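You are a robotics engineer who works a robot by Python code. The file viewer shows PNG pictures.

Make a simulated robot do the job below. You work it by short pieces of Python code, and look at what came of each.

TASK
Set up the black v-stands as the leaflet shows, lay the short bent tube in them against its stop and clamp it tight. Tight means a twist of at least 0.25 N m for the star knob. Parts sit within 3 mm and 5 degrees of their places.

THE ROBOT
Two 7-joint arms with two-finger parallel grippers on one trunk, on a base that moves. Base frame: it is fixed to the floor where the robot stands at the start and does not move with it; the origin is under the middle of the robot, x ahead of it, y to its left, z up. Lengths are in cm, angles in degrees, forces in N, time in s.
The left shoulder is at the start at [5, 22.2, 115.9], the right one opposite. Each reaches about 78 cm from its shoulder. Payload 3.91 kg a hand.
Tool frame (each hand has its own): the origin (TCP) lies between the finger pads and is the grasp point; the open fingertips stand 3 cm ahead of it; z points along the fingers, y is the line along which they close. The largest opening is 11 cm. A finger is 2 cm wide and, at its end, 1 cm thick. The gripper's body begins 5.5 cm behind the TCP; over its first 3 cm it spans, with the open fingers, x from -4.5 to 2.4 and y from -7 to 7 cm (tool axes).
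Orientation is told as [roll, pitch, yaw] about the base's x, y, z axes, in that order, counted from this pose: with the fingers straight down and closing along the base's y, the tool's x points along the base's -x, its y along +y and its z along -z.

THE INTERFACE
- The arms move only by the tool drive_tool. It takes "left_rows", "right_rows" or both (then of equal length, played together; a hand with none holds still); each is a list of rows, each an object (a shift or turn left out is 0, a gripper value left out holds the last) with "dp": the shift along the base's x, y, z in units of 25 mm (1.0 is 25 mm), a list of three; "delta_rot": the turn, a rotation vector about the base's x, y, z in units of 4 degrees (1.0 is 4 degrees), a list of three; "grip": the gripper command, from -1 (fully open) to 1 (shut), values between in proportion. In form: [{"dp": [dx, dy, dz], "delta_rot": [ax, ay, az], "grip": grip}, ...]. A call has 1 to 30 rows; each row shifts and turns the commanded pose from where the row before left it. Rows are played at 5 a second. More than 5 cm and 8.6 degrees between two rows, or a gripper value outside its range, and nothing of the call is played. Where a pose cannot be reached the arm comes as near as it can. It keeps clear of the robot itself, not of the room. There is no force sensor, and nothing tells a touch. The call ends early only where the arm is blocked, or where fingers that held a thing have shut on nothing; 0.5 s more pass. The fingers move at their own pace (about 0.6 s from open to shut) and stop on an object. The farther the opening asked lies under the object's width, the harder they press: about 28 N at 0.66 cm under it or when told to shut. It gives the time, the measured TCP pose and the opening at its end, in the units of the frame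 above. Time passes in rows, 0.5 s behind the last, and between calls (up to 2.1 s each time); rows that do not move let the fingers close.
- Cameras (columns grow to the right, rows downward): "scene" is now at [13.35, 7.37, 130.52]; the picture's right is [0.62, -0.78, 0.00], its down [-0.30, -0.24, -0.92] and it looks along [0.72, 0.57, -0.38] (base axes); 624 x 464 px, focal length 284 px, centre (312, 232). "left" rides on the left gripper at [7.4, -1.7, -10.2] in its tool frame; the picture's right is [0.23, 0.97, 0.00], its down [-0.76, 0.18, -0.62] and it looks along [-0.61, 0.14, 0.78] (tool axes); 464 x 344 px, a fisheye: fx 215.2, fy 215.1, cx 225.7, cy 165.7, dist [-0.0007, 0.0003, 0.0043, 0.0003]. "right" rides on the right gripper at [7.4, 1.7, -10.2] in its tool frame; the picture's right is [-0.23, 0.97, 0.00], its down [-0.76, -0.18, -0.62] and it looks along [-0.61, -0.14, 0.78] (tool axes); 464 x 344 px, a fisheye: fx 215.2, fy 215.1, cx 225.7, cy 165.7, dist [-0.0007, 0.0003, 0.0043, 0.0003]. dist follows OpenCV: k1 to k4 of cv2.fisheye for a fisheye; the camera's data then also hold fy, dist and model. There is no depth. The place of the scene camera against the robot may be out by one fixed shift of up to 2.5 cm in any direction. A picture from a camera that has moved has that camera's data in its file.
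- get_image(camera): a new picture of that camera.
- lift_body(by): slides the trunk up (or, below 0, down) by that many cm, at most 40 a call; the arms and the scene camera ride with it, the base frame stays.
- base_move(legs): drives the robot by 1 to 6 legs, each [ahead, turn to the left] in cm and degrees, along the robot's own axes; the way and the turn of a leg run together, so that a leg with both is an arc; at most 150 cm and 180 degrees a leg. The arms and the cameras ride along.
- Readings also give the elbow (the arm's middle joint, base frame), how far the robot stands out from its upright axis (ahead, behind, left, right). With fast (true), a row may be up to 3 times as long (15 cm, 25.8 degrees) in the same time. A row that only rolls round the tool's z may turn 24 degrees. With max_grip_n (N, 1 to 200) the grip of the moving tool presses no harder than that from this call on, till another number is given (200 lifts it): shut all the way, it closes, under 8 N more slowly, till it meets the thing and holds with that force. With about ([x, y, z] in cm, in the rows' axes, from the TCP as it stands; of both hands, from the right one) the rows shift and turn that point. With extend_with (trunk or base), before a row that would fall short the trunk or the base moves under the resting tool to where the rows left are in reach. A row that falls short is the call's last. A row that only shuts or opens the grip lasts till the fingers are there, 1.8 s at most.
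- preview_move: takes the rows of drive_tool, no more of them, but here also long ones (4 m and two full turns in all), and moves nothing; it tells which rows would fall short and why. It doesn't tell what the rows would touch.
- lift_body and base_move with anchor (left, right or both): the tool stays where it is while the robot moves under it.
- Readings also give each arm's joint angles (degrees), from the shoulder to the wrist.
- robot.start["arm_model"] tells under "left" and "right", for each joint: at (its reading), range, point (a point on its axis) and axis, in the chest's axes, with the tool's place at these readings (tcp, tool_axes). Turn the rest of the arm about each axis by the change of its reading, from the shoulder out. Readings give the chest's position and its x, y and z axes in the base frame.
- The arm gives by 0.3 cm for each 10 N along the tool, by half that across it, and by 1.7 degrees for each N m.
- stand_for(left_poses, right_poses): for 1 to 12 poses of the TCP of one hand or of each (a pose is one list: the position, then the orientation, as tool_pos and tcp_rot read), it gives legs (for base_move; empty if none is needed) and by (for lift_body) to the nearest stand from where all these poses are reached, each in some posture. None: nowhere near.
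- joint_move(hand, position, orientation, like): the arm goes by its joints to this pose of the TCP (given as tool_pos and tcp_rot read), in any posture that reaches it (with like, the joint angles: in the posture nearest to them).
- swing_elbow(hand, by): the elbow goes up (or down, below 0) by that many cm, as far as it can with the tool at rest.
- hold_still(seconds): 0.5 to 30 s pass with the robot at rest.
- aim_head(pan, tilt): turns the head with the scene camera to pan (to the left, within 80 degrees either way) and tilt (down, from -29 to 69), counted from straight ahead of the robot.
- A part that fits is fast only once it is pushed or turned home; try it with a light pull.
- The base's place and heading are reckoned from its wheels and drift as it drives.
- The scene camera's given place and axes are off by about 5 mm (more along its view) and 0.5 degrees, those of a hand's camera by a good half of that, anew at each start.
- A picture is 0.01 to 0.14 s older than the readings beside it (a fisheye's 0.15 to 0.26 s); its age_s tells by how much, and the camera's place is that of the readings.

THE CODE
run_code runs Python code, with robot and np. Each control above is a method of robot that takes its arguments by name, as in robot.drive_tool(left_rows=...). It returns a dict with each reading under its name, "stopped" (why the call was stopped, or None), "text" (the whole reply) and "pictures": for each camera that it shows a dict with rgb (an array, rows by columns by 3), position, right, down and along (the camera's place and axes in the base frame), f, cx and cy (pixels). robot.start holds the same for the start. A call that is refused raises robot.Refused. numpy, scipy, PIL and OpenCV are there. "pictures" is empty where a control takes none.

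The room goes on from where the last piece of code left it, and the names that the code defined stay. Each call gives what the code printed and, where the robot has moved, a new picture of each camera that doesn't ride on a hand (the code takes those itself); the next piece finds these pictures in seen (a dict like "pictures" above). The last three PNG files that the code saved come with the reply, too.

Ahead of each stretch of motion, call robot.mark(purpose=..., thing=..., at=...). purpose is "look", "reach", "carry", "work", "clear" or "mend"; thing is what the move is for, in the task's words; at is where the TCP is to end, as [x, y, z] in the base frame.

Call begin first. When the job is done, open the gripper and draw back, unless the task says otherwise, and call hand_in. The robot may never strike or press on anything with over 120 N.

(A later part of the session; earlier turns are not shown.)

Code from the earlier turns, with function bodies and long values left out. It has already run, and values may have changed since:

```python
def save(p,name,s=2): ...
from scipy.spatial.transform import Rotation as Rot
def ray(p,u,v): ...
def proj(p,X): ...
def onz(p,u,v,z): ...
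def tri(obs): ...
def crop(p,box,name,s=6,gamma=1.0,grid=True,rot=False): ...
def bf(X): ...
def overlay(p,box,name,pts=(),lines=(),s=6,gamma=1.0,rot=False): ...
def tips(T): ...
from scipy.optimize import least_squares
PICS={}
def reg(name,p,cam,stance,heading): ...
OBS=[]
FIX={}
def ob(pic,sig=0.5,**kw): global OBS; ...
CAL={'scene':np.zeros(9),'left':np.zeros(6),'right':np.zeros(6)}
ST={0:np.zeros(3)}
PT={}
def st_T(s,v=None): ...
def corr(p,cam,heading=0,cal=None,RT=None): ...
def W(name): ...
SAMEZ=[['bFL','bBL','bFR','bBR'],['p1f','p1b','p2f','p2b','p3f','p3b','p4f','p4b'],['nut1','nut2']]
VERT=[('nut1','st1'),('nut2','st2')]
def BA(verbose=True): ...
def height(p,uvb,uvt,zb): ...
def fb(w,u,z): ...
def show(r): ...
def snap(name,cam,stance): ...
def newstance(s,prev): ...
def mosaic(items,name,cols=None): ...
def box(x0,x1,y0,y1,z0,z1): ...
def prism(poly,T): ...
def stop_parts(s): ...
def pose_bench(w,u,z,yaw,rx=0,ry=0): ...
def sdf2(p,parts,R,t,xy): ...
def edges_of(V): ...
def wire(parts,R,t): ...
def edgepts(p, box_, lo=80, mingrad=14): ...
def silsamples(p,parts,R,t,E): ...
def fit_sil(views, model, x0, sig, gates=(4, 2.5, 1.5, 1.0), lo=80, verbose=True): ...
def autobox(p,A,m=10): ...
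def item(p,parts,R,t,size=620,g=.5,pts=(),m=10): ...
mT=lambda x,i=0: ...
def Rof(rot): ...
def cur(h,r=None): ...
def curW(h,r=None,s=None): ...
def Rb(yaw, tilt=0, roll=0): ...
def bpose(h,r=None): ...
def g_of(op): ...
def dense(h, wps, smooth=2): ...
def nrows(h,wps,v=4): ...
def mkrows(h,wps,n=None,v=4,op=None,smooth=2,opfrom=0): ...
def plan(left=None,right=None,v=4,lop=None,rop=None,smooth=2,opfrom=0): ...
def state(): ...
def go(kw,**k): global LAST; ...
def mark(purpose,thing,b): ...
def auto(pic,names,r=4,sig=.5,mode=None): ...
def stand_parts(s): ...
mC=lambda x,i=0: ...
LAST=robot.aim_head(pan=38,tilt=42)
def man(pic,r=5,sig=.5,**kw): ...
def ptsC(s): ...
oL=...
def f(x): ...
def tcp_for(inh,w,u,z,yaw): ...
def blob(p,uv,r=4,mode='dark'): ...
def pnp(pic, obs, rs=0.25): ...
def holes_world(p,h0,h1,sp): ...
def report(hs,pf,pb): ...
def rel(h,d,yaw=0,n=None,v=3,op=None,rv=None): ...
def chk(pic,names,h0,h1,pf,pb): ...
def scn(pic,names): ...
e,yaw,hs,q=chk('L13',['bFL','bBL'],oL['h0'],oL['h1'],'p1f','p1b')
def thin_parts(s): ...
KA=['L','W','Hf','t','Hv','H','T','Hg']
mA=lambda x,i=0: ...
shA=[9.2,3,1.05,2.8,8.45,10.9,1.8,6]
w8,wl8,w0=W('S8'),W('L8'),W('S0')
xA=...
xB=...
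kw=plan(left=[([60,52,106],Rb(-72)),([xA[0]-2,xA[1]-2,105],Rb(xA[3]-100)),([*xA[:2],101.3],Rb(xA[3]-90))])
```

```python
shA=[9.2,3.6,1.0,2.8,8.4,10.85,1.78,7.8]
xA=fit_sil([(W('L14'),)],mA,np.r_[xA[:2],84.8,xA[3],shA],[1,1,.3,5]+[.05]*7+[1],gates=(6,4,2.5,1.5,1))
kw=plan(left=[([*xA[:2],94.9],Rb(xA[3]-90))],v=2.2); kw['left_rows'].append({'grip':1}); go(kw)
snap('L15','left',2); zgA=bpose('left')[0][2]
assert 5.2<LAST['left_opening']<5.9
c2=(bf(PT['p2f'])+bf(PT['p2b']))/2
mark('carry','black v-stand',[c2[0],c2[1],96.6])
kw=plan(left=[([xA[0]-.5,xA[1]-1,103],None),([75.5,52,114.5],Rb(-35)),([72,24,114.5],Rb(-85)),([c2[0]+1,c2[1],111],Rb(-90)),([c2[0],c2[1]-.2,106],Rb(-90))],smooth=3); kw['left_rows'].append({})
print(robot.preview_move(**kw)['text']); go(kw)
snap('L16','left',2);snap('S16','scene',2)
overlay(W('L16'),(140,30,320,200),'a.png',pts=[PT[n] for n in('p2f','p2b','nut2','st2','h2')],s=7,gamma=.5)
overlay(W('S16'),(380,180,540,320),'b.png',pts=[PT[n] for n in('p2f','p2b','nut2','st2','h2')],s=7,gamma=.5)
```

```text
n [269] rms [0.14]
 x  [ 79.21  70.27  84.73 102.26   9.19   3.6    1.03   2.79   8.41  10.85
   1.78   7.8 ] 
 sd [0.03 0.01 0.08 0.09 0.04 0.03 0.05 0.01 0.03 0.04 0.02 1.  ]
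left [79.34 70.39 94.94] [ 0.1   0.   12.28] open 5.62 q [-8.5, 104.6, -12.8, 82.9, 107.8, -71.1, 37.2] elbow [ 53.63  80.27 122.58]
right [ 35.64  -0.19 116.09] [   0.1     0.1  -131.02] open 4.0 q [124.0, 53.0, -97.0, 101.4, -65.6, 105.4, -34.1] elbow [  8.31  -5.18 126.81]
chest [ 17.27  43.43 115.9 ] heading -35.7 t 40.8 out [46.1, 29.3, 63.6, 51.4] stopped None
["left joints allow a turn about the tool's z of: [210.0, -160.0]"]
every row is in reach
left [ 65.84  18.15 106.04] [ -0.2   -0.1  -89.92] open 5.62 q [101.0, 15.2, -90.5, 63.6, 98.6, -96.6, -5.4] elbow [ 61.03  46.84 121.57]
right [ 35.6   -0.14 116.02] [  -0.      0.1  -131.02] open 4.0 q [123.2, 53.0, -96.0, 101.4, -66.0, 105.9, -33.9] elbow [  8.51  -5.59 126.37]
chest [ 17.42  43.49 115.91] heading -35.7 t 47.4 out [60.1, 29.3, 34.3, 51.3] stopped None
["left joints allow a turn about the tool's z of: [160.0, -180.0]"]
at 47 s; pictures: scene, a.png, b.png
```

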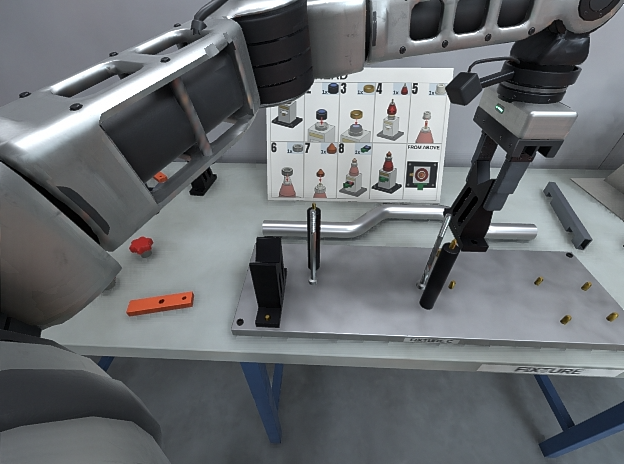

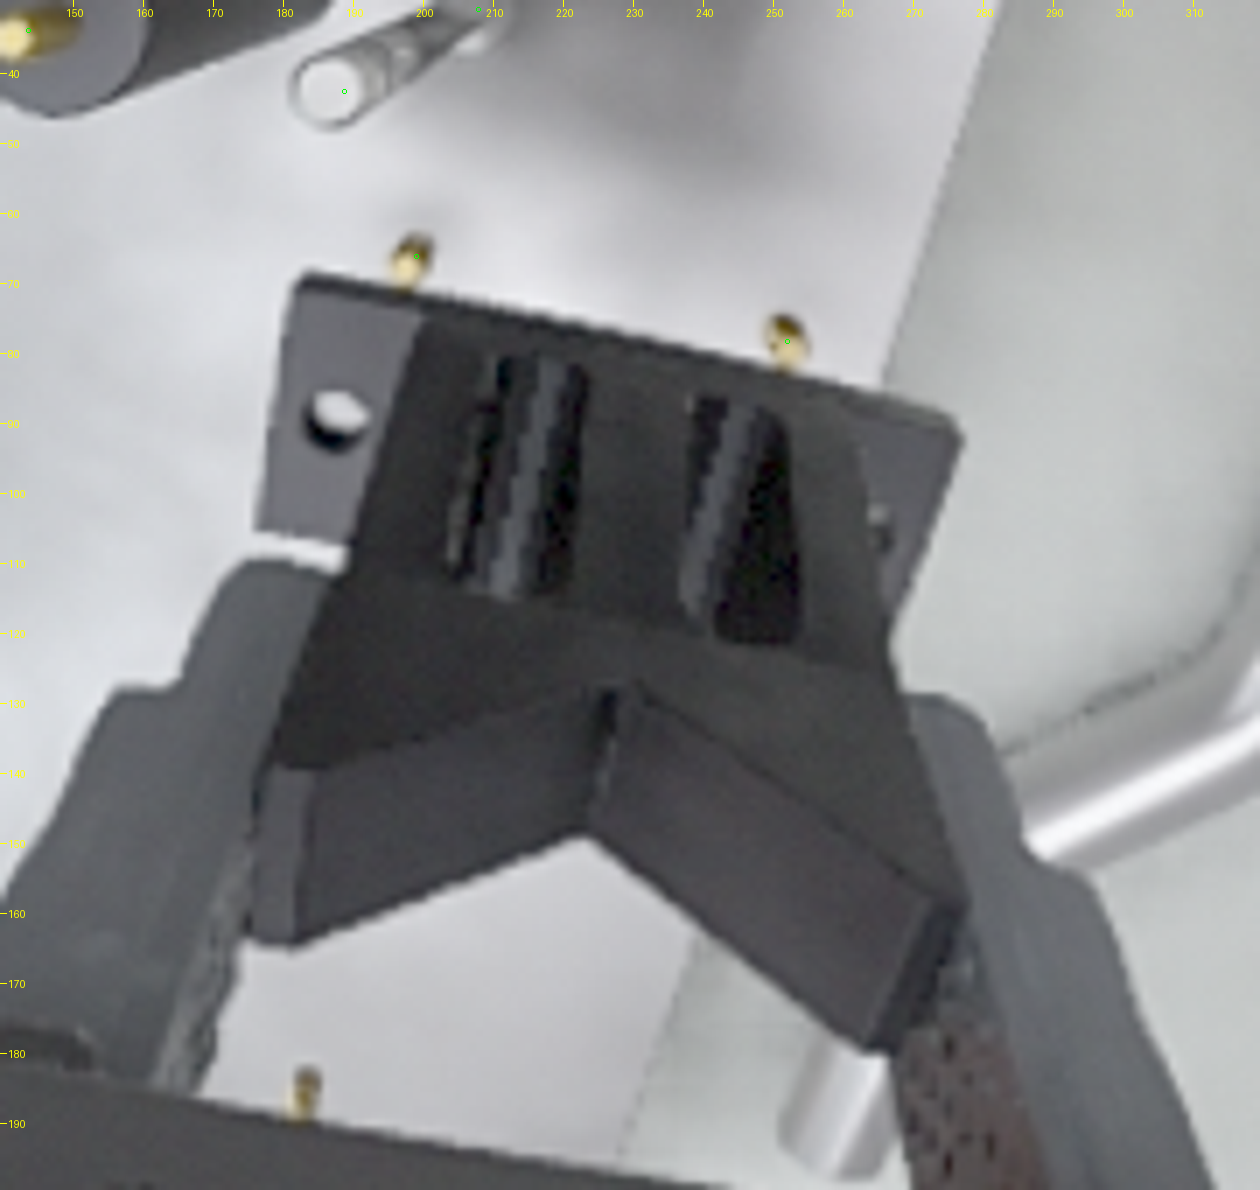

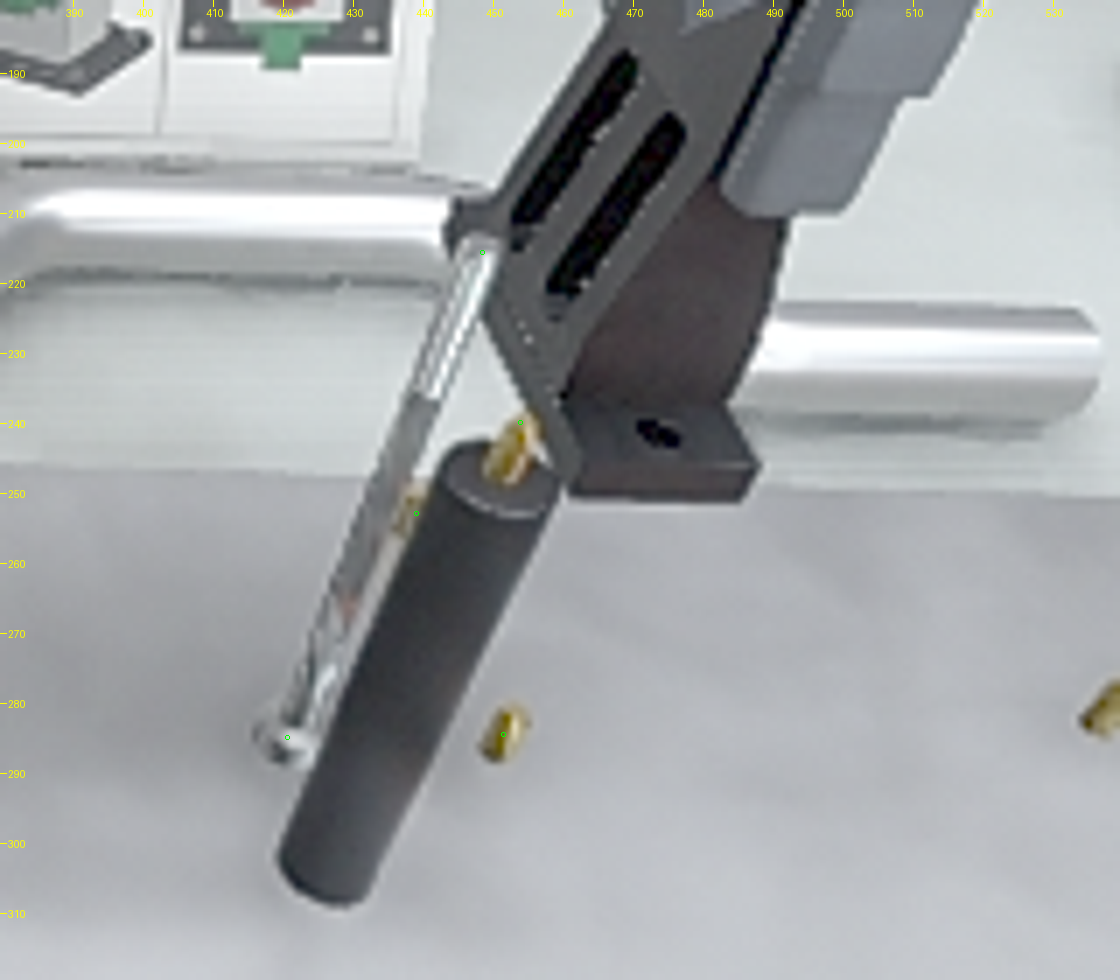

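```python
ob('L16',p2f=(198.2,66.9),p2b=(251.9,78.4),p3b=(182.9,185.8),sig=.3); ob('L16',st2=(186.4,42.6),h2=(140.9,34.8),sig=.7)
ob('R0',h1=None)
SAMEZ+= [['st1','st2'],['h1','h2']]
BA()
def footfit(p,o,hs,L0,W0,Hf,x0):
    def P(x): return ptsC([x[6],x[7],Hf,2.8,8.4,10.85,hs])
    def f(x):
        R,t=pose_bench(*x[:6]); return np.r_[np.ravel([proj(p,R@P(x)[k]+t)-v for k,v in o.items()])/.3,x[4:6]/.3,(x[6]-L0)/.1,(x[7]-W0)/.1,(x[2]-x0[2])/.15]
    s=least_squares(f,np.r_[x0,0,0,L0,W0]); R,t=pose_bench(*s.x[:6]); print('foot',s.x,round(s.cost,2))
    return [proj(p,R@P(s.x)[k]+t) for k in('h0','h1')]
hA=footfit(W('L16'),dict(ftn0=(181.1,71.1),fbn0=(183.1,67.8),ftf0=(175.5,105.4),ftn1=(277.5,91.2),h0=(187.5,89.6)),7.4,9.2,3.6,1.03,[65.8,18.2,106.04-10.14,0]); print(hA)
q=pnp('L16',{o[1]:o[2] for o in OBS if o[0]=='L16' and o[1][0]=='p'})
hs=holes_world(q,*hA,7.4); e,yaw=report(hs,'p2f','p2b')
qs=scn('S16',['bFL','bBR','p3f','p3b','p4b','p2f']); print('scene hole',bf(onz(qs,473.6,241.5,hs[0][2])), 'tri',bf(tri([(qs,473.6,241.5),(q,*hA[0])])[0]))
for n in('st1','st2','h1','h2','nut1','nut2'): print(n,bf(PT[n]))
go({'left_rows':rel('left',[e[0],e[1],89.6-hs[0][2]],yaw,n=4)+[{}]})
snap('L17','left',2);snap('S17','scene',2)
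overlay(W('L17'),(0,0,330,200),'a.png',pts=[PT[n] for n in('p2f','p2b','nut2','st2','h2','p3b')],s=4,gamma=.5)
overlay(W('S17'),(380,200,500,320),'b.png',pts=[PT[n] for n in('p2f','p2b','nut2','st2','h2')],s=8,gamma=.5)
```

```text
cost 285.29971114443003 {'scene': array([ 0.26, -0.45, -0.96,  0.27, -0.12, -0.06,  0.54, -0.28, -1.91]), 'left': array([ 0.13,  0.15,  0.16, -0.18, -0.12, -0.04]), 'right': array([-0.15,  0.22, -0.03,  0.09,  0.32,  0.02])} {0: array([0., 0., 0.]), 1: array([-0.09,  0.08, -0.39]), 2: array([ 1.06, -0.17, -0.13])}
  res L16 p3b [  8.17 -29.62]
foot [65.91 18.45 95.83  0.68 -0.03  0.08  9.16  3.57] 6.03
[array([187.38,  89.91]), array([263.28, 105.7 ])]
pnp L16 [ 0.35 -3.65 -5.24  6.22 -0.26 -0.26] res [-6.79  0.89  5.82  3.36  1.35 -5.48]
holes [62.36 16.88 91.05] [69.76 16.88 91.05] need [-0.34  1.58] [-0.3  1.6] yaw 0.14
pnp S16 [-0.13 -0.05 -0.1   0.08 -0.19 -0.  ] res [ 0.02 -0.02 -0.2  -0.3  -0.19  0.23  0.38  0.29  0.02 -0.11 -0.03 -0.13]
scene hole [68.58 13.8  91.05] tri [62.76 18.1  96.42]
st1 [ 62.29  42.   101.72]
st2 [ 62.13  23.5  101.71]
h1 [ 65.92  41.97 100.51]
h2 [ 58.51  23.54 100.52]
nut1 [62.29 42.   86.53]
nut2 [62.13 23.49 86.53]
left [ 65.8   19.93 104.67] [ -0.2   -0.2  -89.83] open 5.62 q [100.2, 19.3, -91.6, 70.0, 98.6, -94.6, -3.3] elbow [ 62.16  48.58 120.96]
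right [ 35.73  -0.15 116.05] [   0.      0.1  -130.93] open 4.0 q [123.2, 53.0, -96.0, 101.4, -66.0, 105.9, -33.9] elbow [  8.65  -5.66 126.37]
chest [ 17.48  43.46 115.93] heading -35.6 t 48.6 out [59.0, 29.3, 36.5, 51.3] stopped None
["left joints allow a turn about the tool's z of: [160.0, -180.0]"]
at 49 s; pictures: scene, a.png, b.png
```

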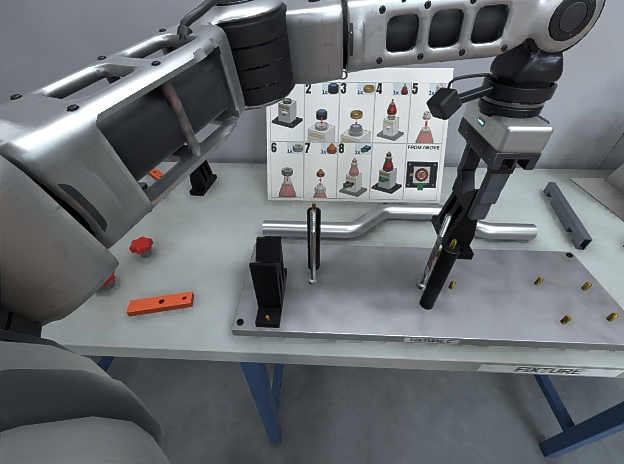

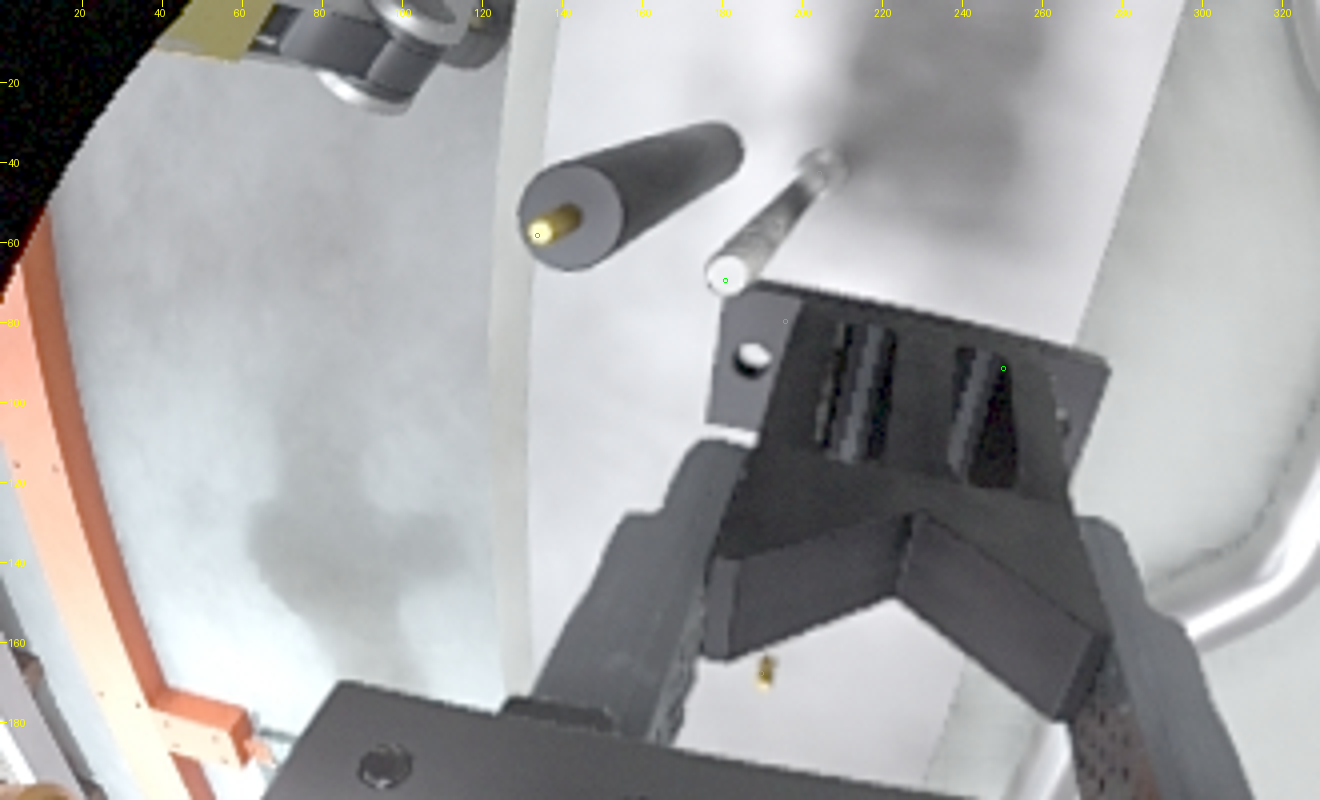

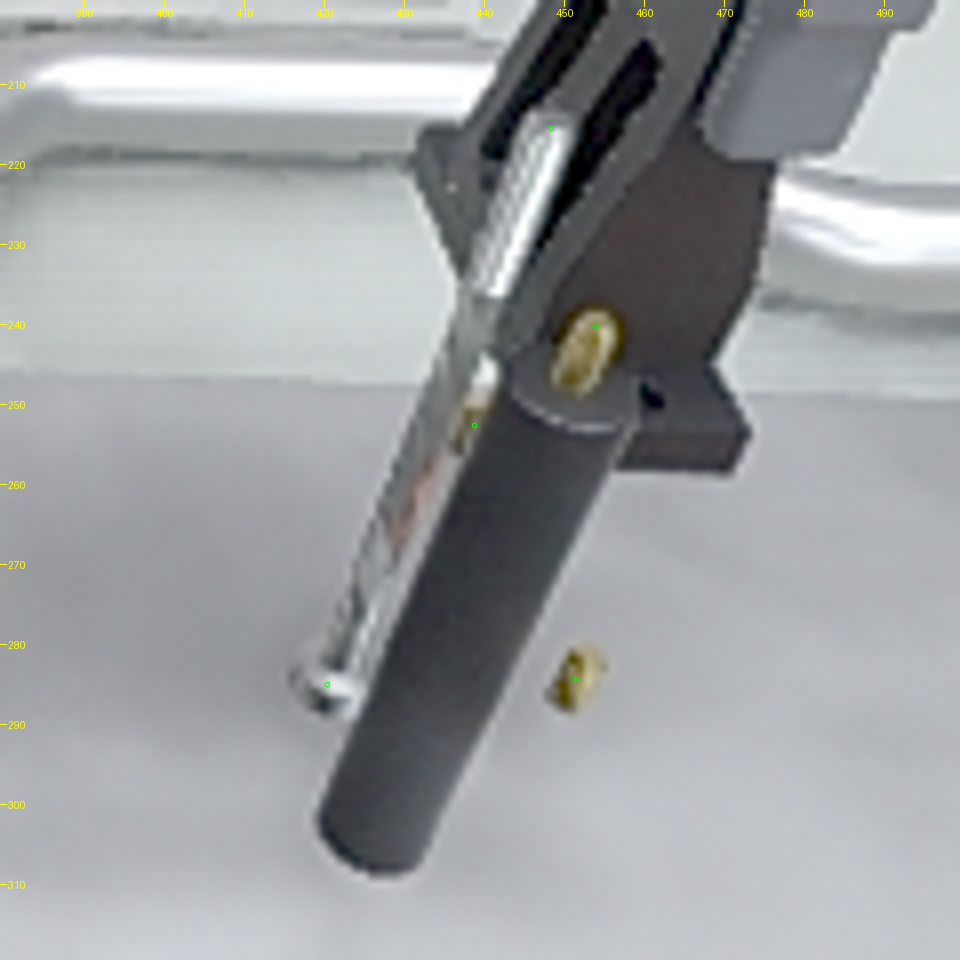

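```python
done=np.array([e[0],e[1],89.6-hs[0][2]]); yaw_done=yaw
ob('L16',p3b=None); ob('L16',p4b=(182.9,185.8),sig=.5)
ob('L17',st2=(181.2,68.2),h2=(134.2,57.3),sig=.7); ob('L17',p3b=(190.7,167.3),nut2=(205,42),sig=.6)
# per-picture pose errors in the adjustment
DP={}
def adj(q,d):
    R=Rot.from_rotvec(np.radians(d[3:])).as_matrix(); q=dict(q); q.update(position=q['position']+d[:3],right=R@q['right'],down=R@q['down'],along=R@q['along']); return q
def WA(name): return adj(W(name),DP.get(name,np.zeros(6)))
def BA(verbose=True):
    names=sorted({o[1] for o in OBS})
    for n in names:
        if n not in PT:
            oo=[(W(o[0]),*o[2]) for o in OBS if o[1]==n]; PT[n]=tri(oo)[0] if len(oo)>1 else onz(*oo[0],87)
    sts=[s for s in ST if s!=0]; bypic={}
    for o in OBS: bypic.setdefault(o[0],[]).append(o)
    pics=list(bypic); n1=21+3*len(sts); n2=n1+3*len(names)
    x0=np.r_[CAL['scene'],CAL['left'],CAL['right'],np.ravel([ST[s] for s in sts]),np.ravel([PT[n] for n in names]),np.ravel([DP.get(k,np.zeros(6)) for k in pics])]
    def un(x):
        cal={'scene':x[:9],'left':x[9:15],'right':x[15:21]}; st={0:np.zeros(3)}
        for i,s in enumerate(sts): st[s]=x[21+3*i:24+3*i]
        return cal,st,dict(zip(names,x[n1:n2].reshape(-1,3))),dict(zip(pics,x[n2:].reshape(-1,6)))
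    def res(x):
        cal,st,pt,dp=un(x); r=[]
        for k,oo in bypic.items():
            d=PICS[k]; q=adj(corr(d['p'],d['cam'],d['heading'],cal,st_T(d['stance'],st[d['stance']])),dp[k])
            r.append(((np.atleast_2d(proj(q,[pt[o[1]] for o in oo]))-[o[2] for o in oo])/np.array([o[3]*.7 for o in oo])[:,None]).ravel())
            r.append(dp[k]/[.12,.12,.12,.1,.1,.1])
        r.append(cal['scene']/[.5,.5,.8,.5,.5,.5,1.3,1.3,1.3]); r+= [cal[c]/[.25,.25,.35,.3,.3,.3] for c in('left','right')]
        r+=[(st[s]-ST[s])/[3,3,3] for s in sts]
        r+=[(pt[n]-FIX[n][0])/FIX[n][1] for n in FIX if n in pt]
        for g in SAMEZ:
            z=np.array([pt[n][2] for n in g if n in pt])
            if len(z): r.append((z-z.mean())/.02)
        r+=[(pt[a]-pt[b])[:2]/.03 for a,b in VERT if a in pt and b in pt]
        return np.concatenate(r)
    x=x0.copy()
    for it in range(5):
        r0=res(x); J=np.array([(res(x+1e-4*np.eye(len(x))[i])-r0)/1e-4 for i in range(len(x))]).T
        w=1/np.sqrt(1+(r0/3)**2) if it>1 else np.ones(len(r0)); x=x-np.linalg.lstsq(J*w[:,None],r0*w,rcond=None)[0]
    cal,st,pt,dp=un(x); CAL.update(cal);ST.update(st);PT.update(pt);DP.update(dp)
    print('cost',round(.5*np.sum(res(x)**2),1),CAL,ST)
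    for o in OBS:
        e=proj(WA(o[0]),PT[o[1]])-o[2]
        if np.linalg.norm(e)>2*o[3]: print('  res',o[0],o[1],e)
BA()
for n in('L16','L17'):
    print(n,DP[n]); hs=holes_world(WA(n),*hA,7.4); e,yaw=report(hs,'p2f','p2b')
print('done',done,yaw_done)
for n in('st1','st2','h1','h2','nut1','nut2','p2f','p2b','p3f','p3b','p4f','p4b','bFL'): print(n,bf(PT[n]))
```

```text
cost 32.5 {'scene': array([ 0.15,  0.04, -0.79,  0.48, -0.25, -0.18,  0.61, -0.41, -1.5 ]), 'left': array([ 0.11,  0.16,  0.09, -0.17, -0.16, -0.11]), 'right': array([-0.  ,  0.11, -0.11, -0.1 ,  0.23, -0.08])} {0: array([0., 0., 0.]), 1: array([-0.04,  0.12, -0.31]), 2: array([ 1.09, -0.08, -0.25])}
L16 [ 0.03  0.01 -0.08  0.02 -0.01 -0.01]
holes [62.19 18.43 96.84] [69.59 18.52 96.84] need [-0.18  0.07] [-0.17  0.01] yaw -0.42
L17 [ 0.04 -0.05 -0.02 -0.03 -0.    0.01]
holes [62.05 19.9  95.6 ] [69.45 19.96 95.6 ] need [-0.04 -1.39] [-0.03 -1.43] yaw -0.27
done [-0.32  1.59 -1.45] 0.1383903834344835
st1 [ 62.27  42.05 101.75]
st2 [ 62.13  23.54 101.74]
h1 [ 65.86  42.04 100.56]
h2 [ 58.51  23.57 100.56]
nut1 [62.27 42.06 86.59]
nut2 [62.13 23.53 86.59]
p2f [62.01 18.5  87.21]
p2b [69.42 18.53 87.2 ]
p3f [56.05  3.47 87.21]
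p3b [63.46  3.51 87.2 ]
p4f [56.88 -3.87 87.2 ]
p4b [62.67 -3.84 87.21]
bFL [53.8  52.78 86.69]
at 49 s; pictures: none, as the robot has not moved
```

```python
go({'left_rows':rel('left',[e[0],e[1],89.6-hs[0][2]],yaw,n=4)+[{}]})
snap('L18','left',2);snap('S18','scene',2)
overlay(W('L18'),(0,0,330,200),'a.png',pts=[PT[n] for n in('p2f','p2b','nut2','st2','h2','p3b')],s=4,gamma=.5)
overlay(W('S18'),(400,220,490,320),'b.png',pts=[PT[n] for n in('p2f','p2b','nut2','st2','h2')],s=10,gamma=.5)
hs=holes_world(W('L18'),*hA,7.4); e,yaw=report(hs,'p2f','p2b')
```

```text
left [65.36 18.36 98.3 ] [ -0.2   -0.1  -90.45] open 5.62 q [94.3, 17.0, -94.5, 68.6, 95.1, -88.3, -3.4] elbow [ 61.89  47.5  117.89]
right [ 35.74  -0.13 115.98] [   0.      0.1  -131.05] open 4.0 q [123.6, 53.1, -96.7, 101.6, -65.8, 105.5, -34.0] elbow [  8.37  -4.99 126.56]
chest [ 17.5   43.39 115.9 ] heading -35.8 t 50.0 out [59.6, 29.3, 35.5, 51.4] stopped None
["left joints allow a turn about the tool's z of: [160.0, -170.0]"]
holes [61.74 18.53 89.24] [69.14 18.55 89.24] need [ 0.27 -0.03] [ 0.28 -0.02] yaw 0.1
at 50 s; pictures: scene, a.png, b.png
```

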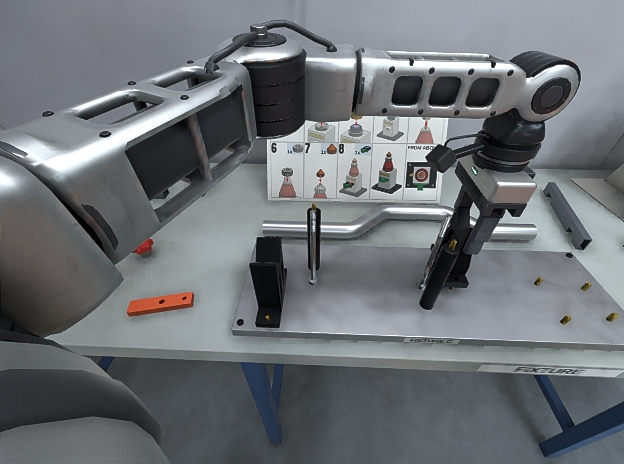

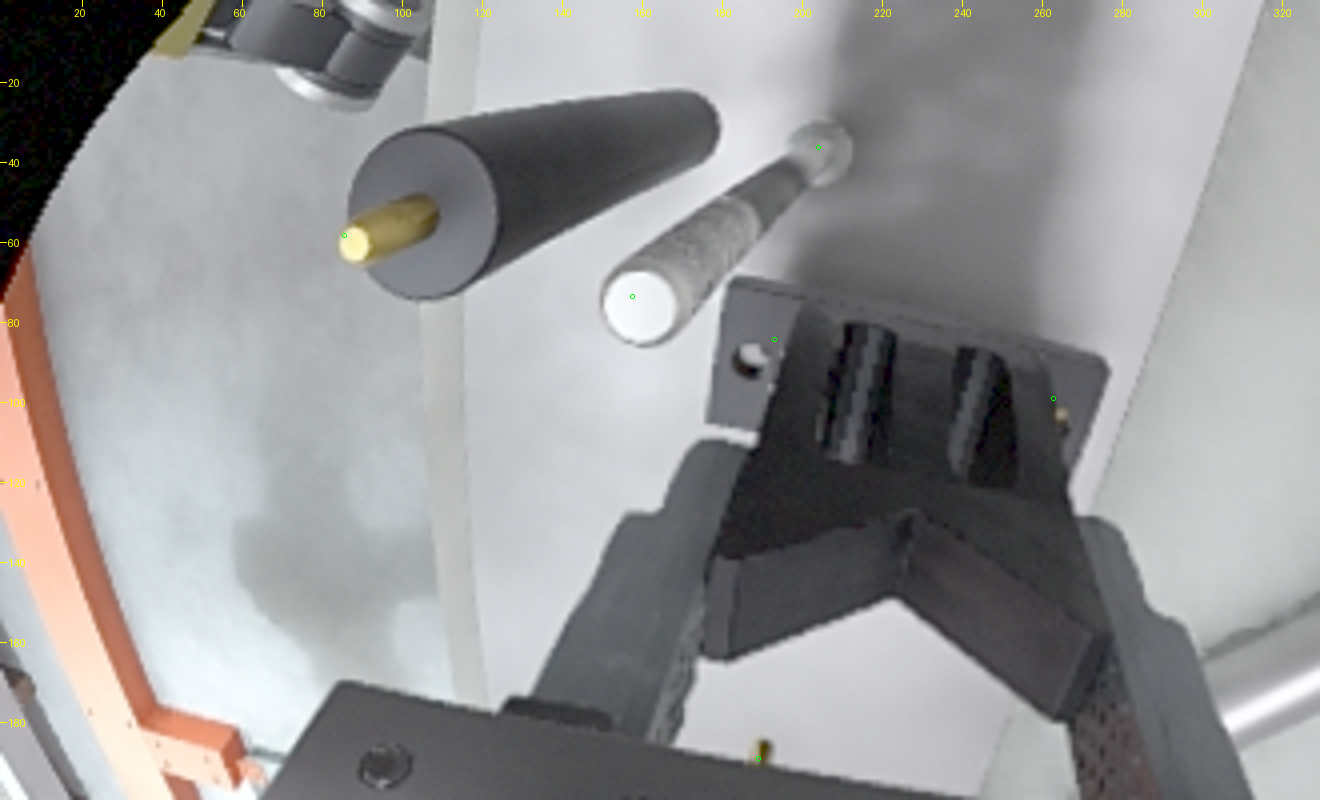

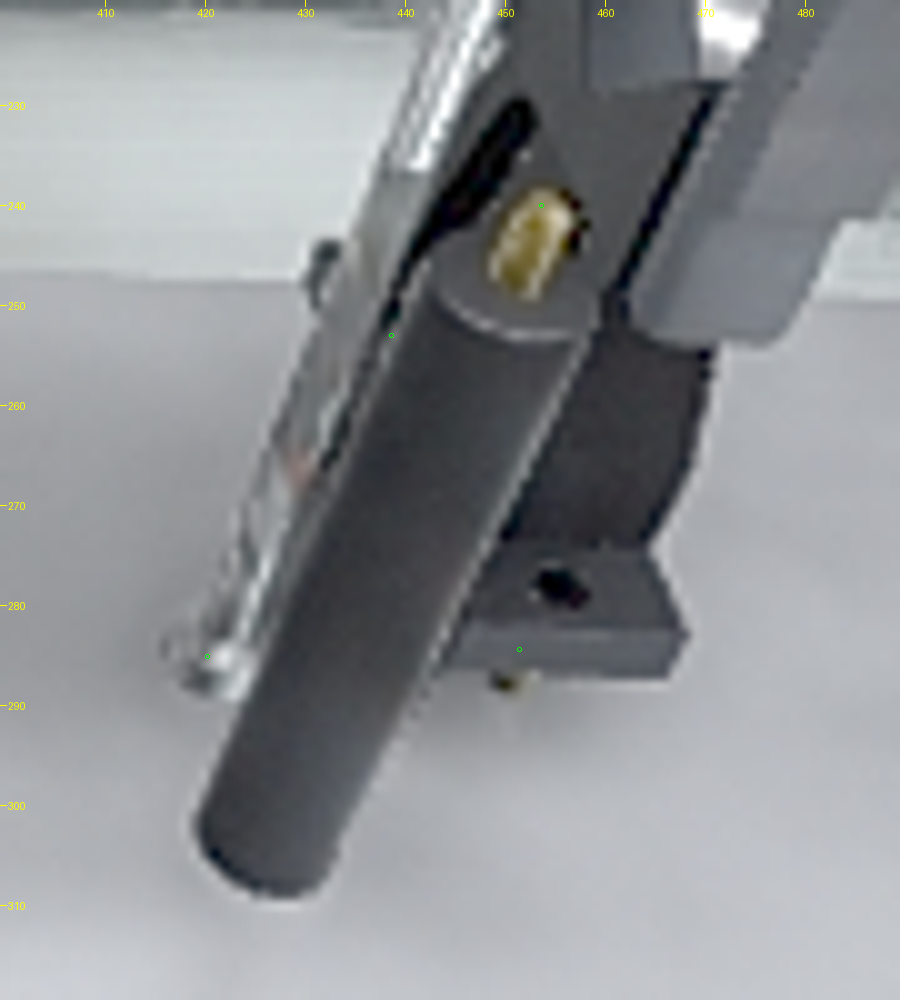

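```python
ob('L18',st2=(159.3,76.1),h2=(88.1,60.5),sig=.7); ob('L18',p3b=(189.3,188),nut2=(204.5,37.7),sig=.6)
BA()
q=WA('L18'); print(DP['L18']); hs=holes_world(q,*hA,7.4); e,yaw=report(hs,'p2f','p2b')
qs=scn('S18',['bFL','bBR','p3f','p3b','p4b']); hh=bf(onz(qs,455.5,278,hs[0][2])); print('scene hole',hh)
assert np.abs(e).max()<.5 and abs(yaw)<1 and np.abs(hh-hs[0]).max()<.25
go({'left_rows':rel('left',[e[0],e[1],0],yaw)+[{}]+rel('left',[0,0,-1.5],n=3)+[{}]})
snap('L19','left',2);snap('S19','scene',2)
mosaic([(W('L19'),(140,30,320,200),4,.6),(W('S19'),(400,220,490,320),7,.6)],'a.png')
```

```text
cost 35.8 {'scene': array([ 0.16,  0.05, -0.79,  0.49, -0.26, -0.18,  0.61, -0.41, -1.5 ]), 'left': array([ 0.14,  0.15,  0.05, -0.21, -0.15, -0.11]), 'right': array([ 0.01,  0.12, -0.11, -0.1 ,  0.23, -0.08])} {0: array([0., 0., 0.]), 1: array([-0.02,  0.12, -0.32]), 2: array([ 1.09, -0.04, -0.24])}
[-0.03  0.09  0.13 -0.06  0.01  0.  ]
holes [61.76 18.67 89.4 ] [69.16 18.69 89.4 ] need [ 0.29 -0.15] [ 0.31 -0.14] yaw 0.11
pnp S18 [-0.02  0.02 -0.03  0.02 -0.08 -0.01] res [ 0.03 -0.04  0.09 -0.18  0.16  0.11 -0.17  0.04 -0.13  0.04]
scene hole [61.65 18.75 89.4 ]
left [65.87 18.41 97.01] [ -0.3    0.2  -90.24] open 5.62 q [92.8, 16.4, -94.8, 66.9, 94.2, -87.5, -4.2] elbow [ 62.06  46.93 117.22]
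right [ 35.73  -0.04 116.18] [   0.      0.1  -131.04] open 4.0 q [123.7, 53.0, -96.7, 101.5, -65.8, 105.5, -34.0] elbow [  8.38  -4.95 126.56]
chest [ 17.5   43.45 115.9 ] heading -35.7 t 51.4 out [60.0, 29.3, 35.2, 51.3] stopped None
["left joints allow a turn about the tool's z of: [160.0, -180.0]"]
at 51 s; pictures: scene, a.png
```

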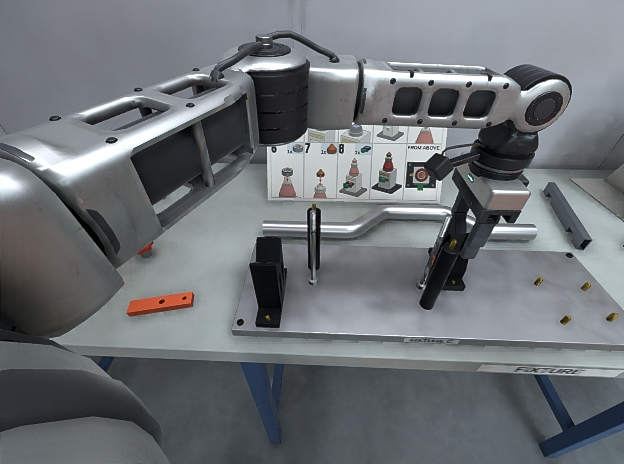

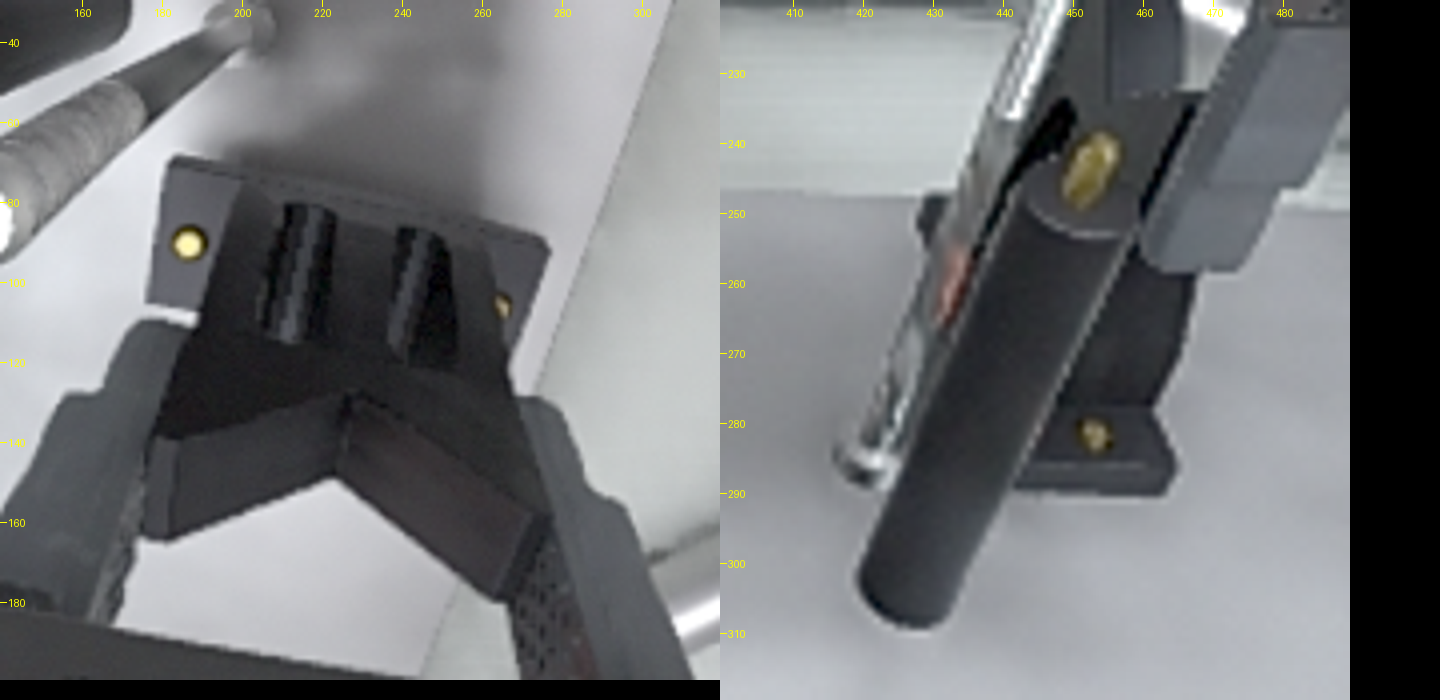

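```python
mark('work','black v-stand',[65.8,18.4,96.6])
go({'left_rows':rel('left',[0,0,-.85],n=2)+[{}]})
snap('L20','left',2)
mark('clear','black v-stand',[66,18.4,107])
go({'left_rows':rel('left',[0,0,.4])+[{'grip':g_of(8)}]+rel('left',[0,0,6],n=2)})
mark('reach','black v-stand',[*xB[:2],94.9])
kw=plan(left=[([67,20,109],Rb(-90)),([74,45,109],Rb(-92)),([81,78,106],Rb(-95))],smooth=3)
pv=robot.preview_move(**kw)['text']; print(pv); assert pv.startswith('every')
go(kw); snap('S20','scene',2); snap('L21','left',2)
LAST=robot.base_move(legs=[[12,0]]); newstance(3,2); CS=3; state()
snap('S22','scene',3); snap('L22','left',3)
mosaic([(W('L20'),(140,30,320,200),4,.6),(W('S20'),(400,190,500,320),5,.6)],'a.png')
overlay(W('L22'),(0,0,464,220),'b.png',lines=wire(*mA(xB)),s=3,gamma=.6)
```

```text
left [65.79 18.25 96.69] [  0.     0.   -90.04] open 5.62 q [92.4, 16.3, -94.8, 66.9, 93.7, -87.2, -4.1] elbow [ 61.75  46.95 116.86]
right [ 35.68   0.14 116.13] [   0.1     0.1  -131.04] open 4.0 q [123.6, 53.1, -96.7, 101.6, -65.8, 105.5, -34.0] elbow [  8.38  -4.95 126.56]
chest [ 17.37  43.57 116.  ] heading -35.7 t 52.1 out [59.9, 29.3, 35.2, 51.4] stopped None
["left joints allow a turn about the tool's z of: [160.0, -180.0]"]
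left [ 66.   18.4 102.4] [  0.     0.1  -90.04] open 8.02 q [98.3, 16.1, -93.4, 65.5, 97.7, -92.3, -5.1] elbow [ 61.67  46.9  119.84]
right [ 35.82  -0.05 116.12] [   0.1     0.1  -131.04] open 4.0 q [123.7, 53.0, -96.7, 101.4, -65.8, 105.6, -34.0] elbow [  8.38  -5.56 126.61]
chest [ 17.35  43.47 115.81] heading -35.7 t 54.2 out [60.1, 29.3, 35.0, 51.4] stopped None
["left joints allow a turn about the tool's z of: [160.0, -180.0]"]
every row is in reach
left [ 81.04  77.85 106.12] [ -0.3   -0.2  -95.34] open 8.02 q [103.6, 88.9, -84.2, 65.6, 82.2, -108.0, -84.0] elbow [ 53.78  81.41 116.66]
right [ 35.82  -0.05 116.12] [   0.1     0.1  -131.04] open 4.0 q [123.7, 53.0, -96.6, 101.4, -65.7, 105.6, -34.0] elbow [  8.38  -5.56 126.61]
chest [ 17.35  43.48 115.78] heading -35.7 t 58.2 out [46.1, 29.3, 73.0, 51.3] stopped None
["left joints allow a turn about the tool's z of: [80.0, -250.0]"]
left [ 90.63  70.77 106.21] [ -0.3    0.1  -95.24] open 8.02 q [103.6, 88.9, -84.2, 65.9, 82.1, -108.0, -83.8] elbow [ 63.34  74.17 116.85]
right [ 45.45  -7.18 116.2 ] [   0.      0.1  -131.04] open 4.0 q [123.8, 53.0, -96.6, 101.4, -65.7, 105.6, -34.0] elbow [ 18.04 -12.24 126.76]
chest [ 27.03  36.57 115.81] heading -35.6 t 59.7 out [46.1, 29.3, 72.9, 51.3] stopped None
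at 60 s; pictures: scene, a.png, b.png
```

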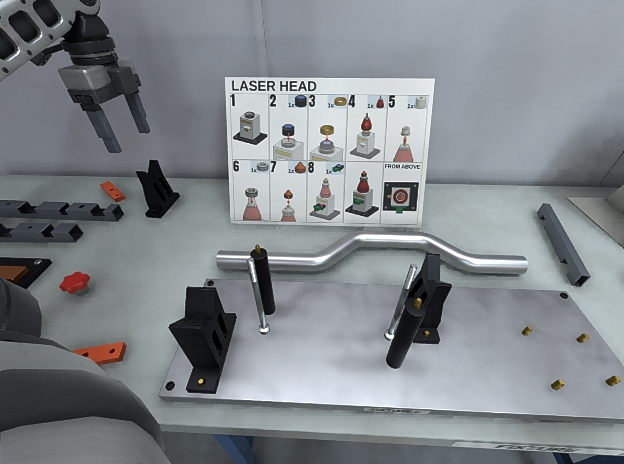

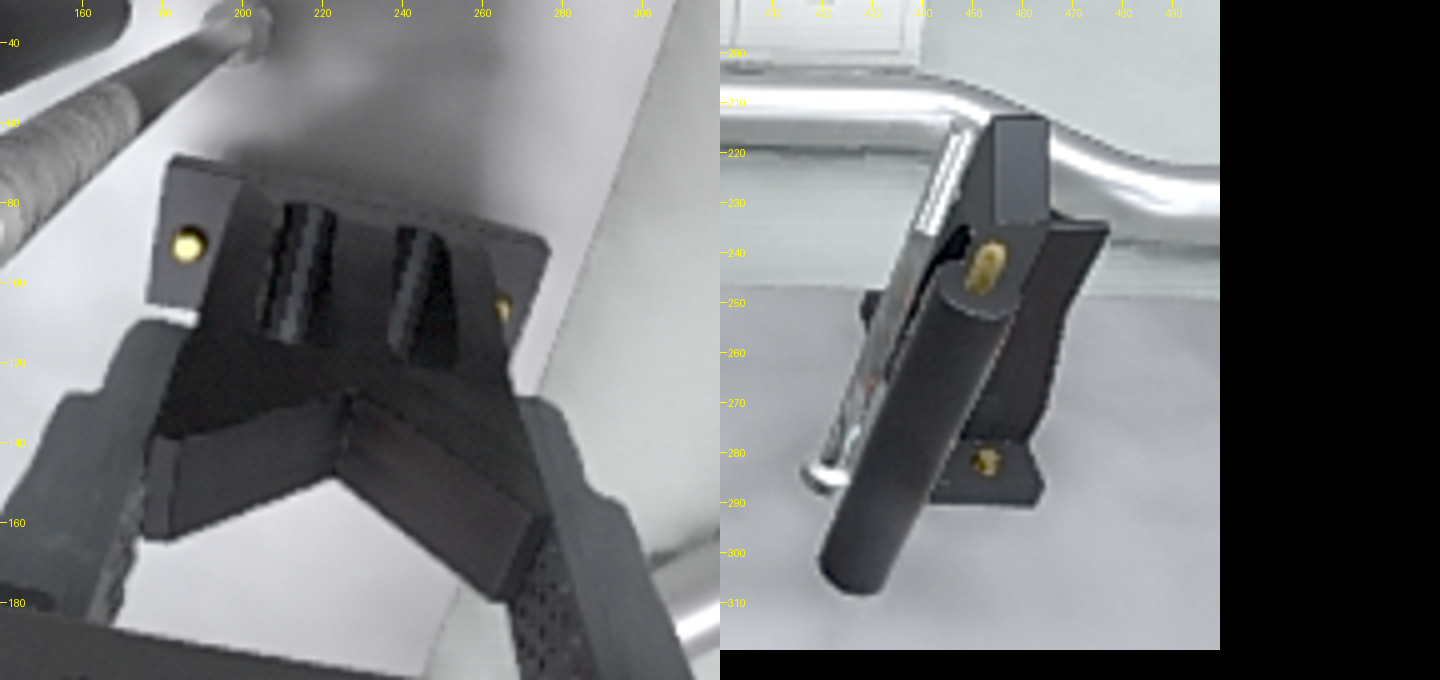

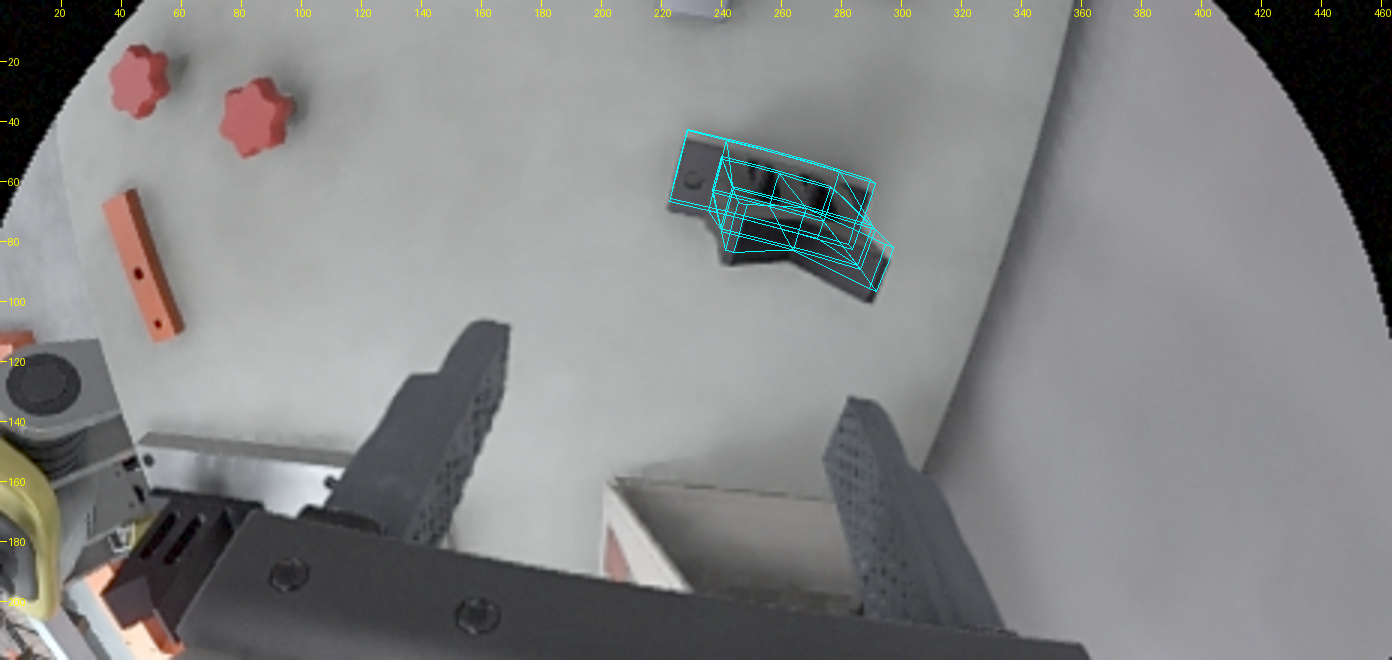

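```python
man('S22',r=7,bFL=(170,385.5),bBR=(563.5,295),p3b=(527,330),p4b=(582,338));man('S22',r=8,p3f=(557.5,384),p4f=(612,380.5)); man('S22',r=4,bBL=(209.5,281.5))
man('L22',r=4,bFL=(49,153))
BA()
xB=fit_sil([(W('L22'),)],mA,np.r_[xB[:2],84.75,xB[3],shA],[1,1,.15,5]+[.05]*7+[1],gates=(6,4,2.5,1.5,1))
assert abs(xB[0]-95)<1 and abs(xB[1]-72.4)<1
kw=plan(left=[([*xB[:2],102],Rb(xB[3]-90)),([*xB[:2],94.9],None)],v=2.5,smooth=1.5); kw['left_rows'].append({})
pv=robot.preview_move(**kw)['text']; print(pv); assert pv.startswith('every')
go(kw); snap('L23','left',3)
xB=fit_sil([(W('L23'),)],mA,np.r_[xB[:2],84.75,xB[3],shA],[1,1,.15,5]+[.05]*7+[1],gates=(6,4,2.5,1.5,1))
overlay(W('L23'),(100,30,360,220),'b.png',lines=wire(*mA(xB)),s=4,gamma=.6)
```

```text
bFL [169.67 385.46]; bBR [563.47 295.21]; p3b [526.74 330.57]; p4b [582.37 337.77]; 
p3f [557.23 384.4 ]; p4f [612.69 380.37]; 
bBL [210.11 282.84]; 
bFL [ 46.3  153.66]; 
cost 40.6 {'scene': array([ 0.13,  0.21, -0.73,  0.5 , -0.32, -0.21,  0.59, -0.46, -1.33]), 'left': array([ 0.1 ,  0.1 ,  0.01, -0.2 , -0.08, -0.14]), 'right': array([-0.01,  0.09, -0.15, -0.1 ,  0.26, -0.13])} {0: array([0., 0., 0.]), 1: array([-0.03,  0.13, -0.31]), 2: array([ 1.03, -0.11, -0.25]), 3: array([ 1.11,  0.09, -0.2 ])}
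n [187] rms [0.23]
 x  [94.91 72.5  84.65 -5.49  9.21  3.57  1.    2.79  8.37 10.84  1.76  7.87] 
 sd [0.02 0.02 0.1  0.11 0.04 0.02 0.04 0.02 0.05 0.04 0.02 0.22]
every row is in reach
left [95.   72.35 94.81] [ -0.1   0.2 -95.8] open 8.02 q [85.8, 82.1, -89.8, 49.6, 92.1, -86.5, -92.6] elbow [ 65.98  72.09 115.29]
right [ 45.56  -7.01 116.22] [   0.1    0.1 -131. ] open 4.0 q [123.7, 53.0, -96.6, 101.4, -65.7, 105.6, -34.0] elbow [ 18.15 -12.07 126.76]
chest [ 27.11  36.73 115.81] heading -35.6 t 61.5 out [46.1, 29.3, 76.5, 51.3] stopped None
["left joints allow a turn about the tool's z of: [80.0, -260.0]"]
n [389] rms [0.16]
 x  [94.66 72.7  84.45 -5.36  9.15  3.58  1.02  2.76  8.41 10.85  1.76  7.42] 
 sd [0.   0.03 0.07 0.06 0.04 0.03 0.04 0.01 0.03 0.04 0.01 0.26]
at 61 s; pictures: scene, b.png
```

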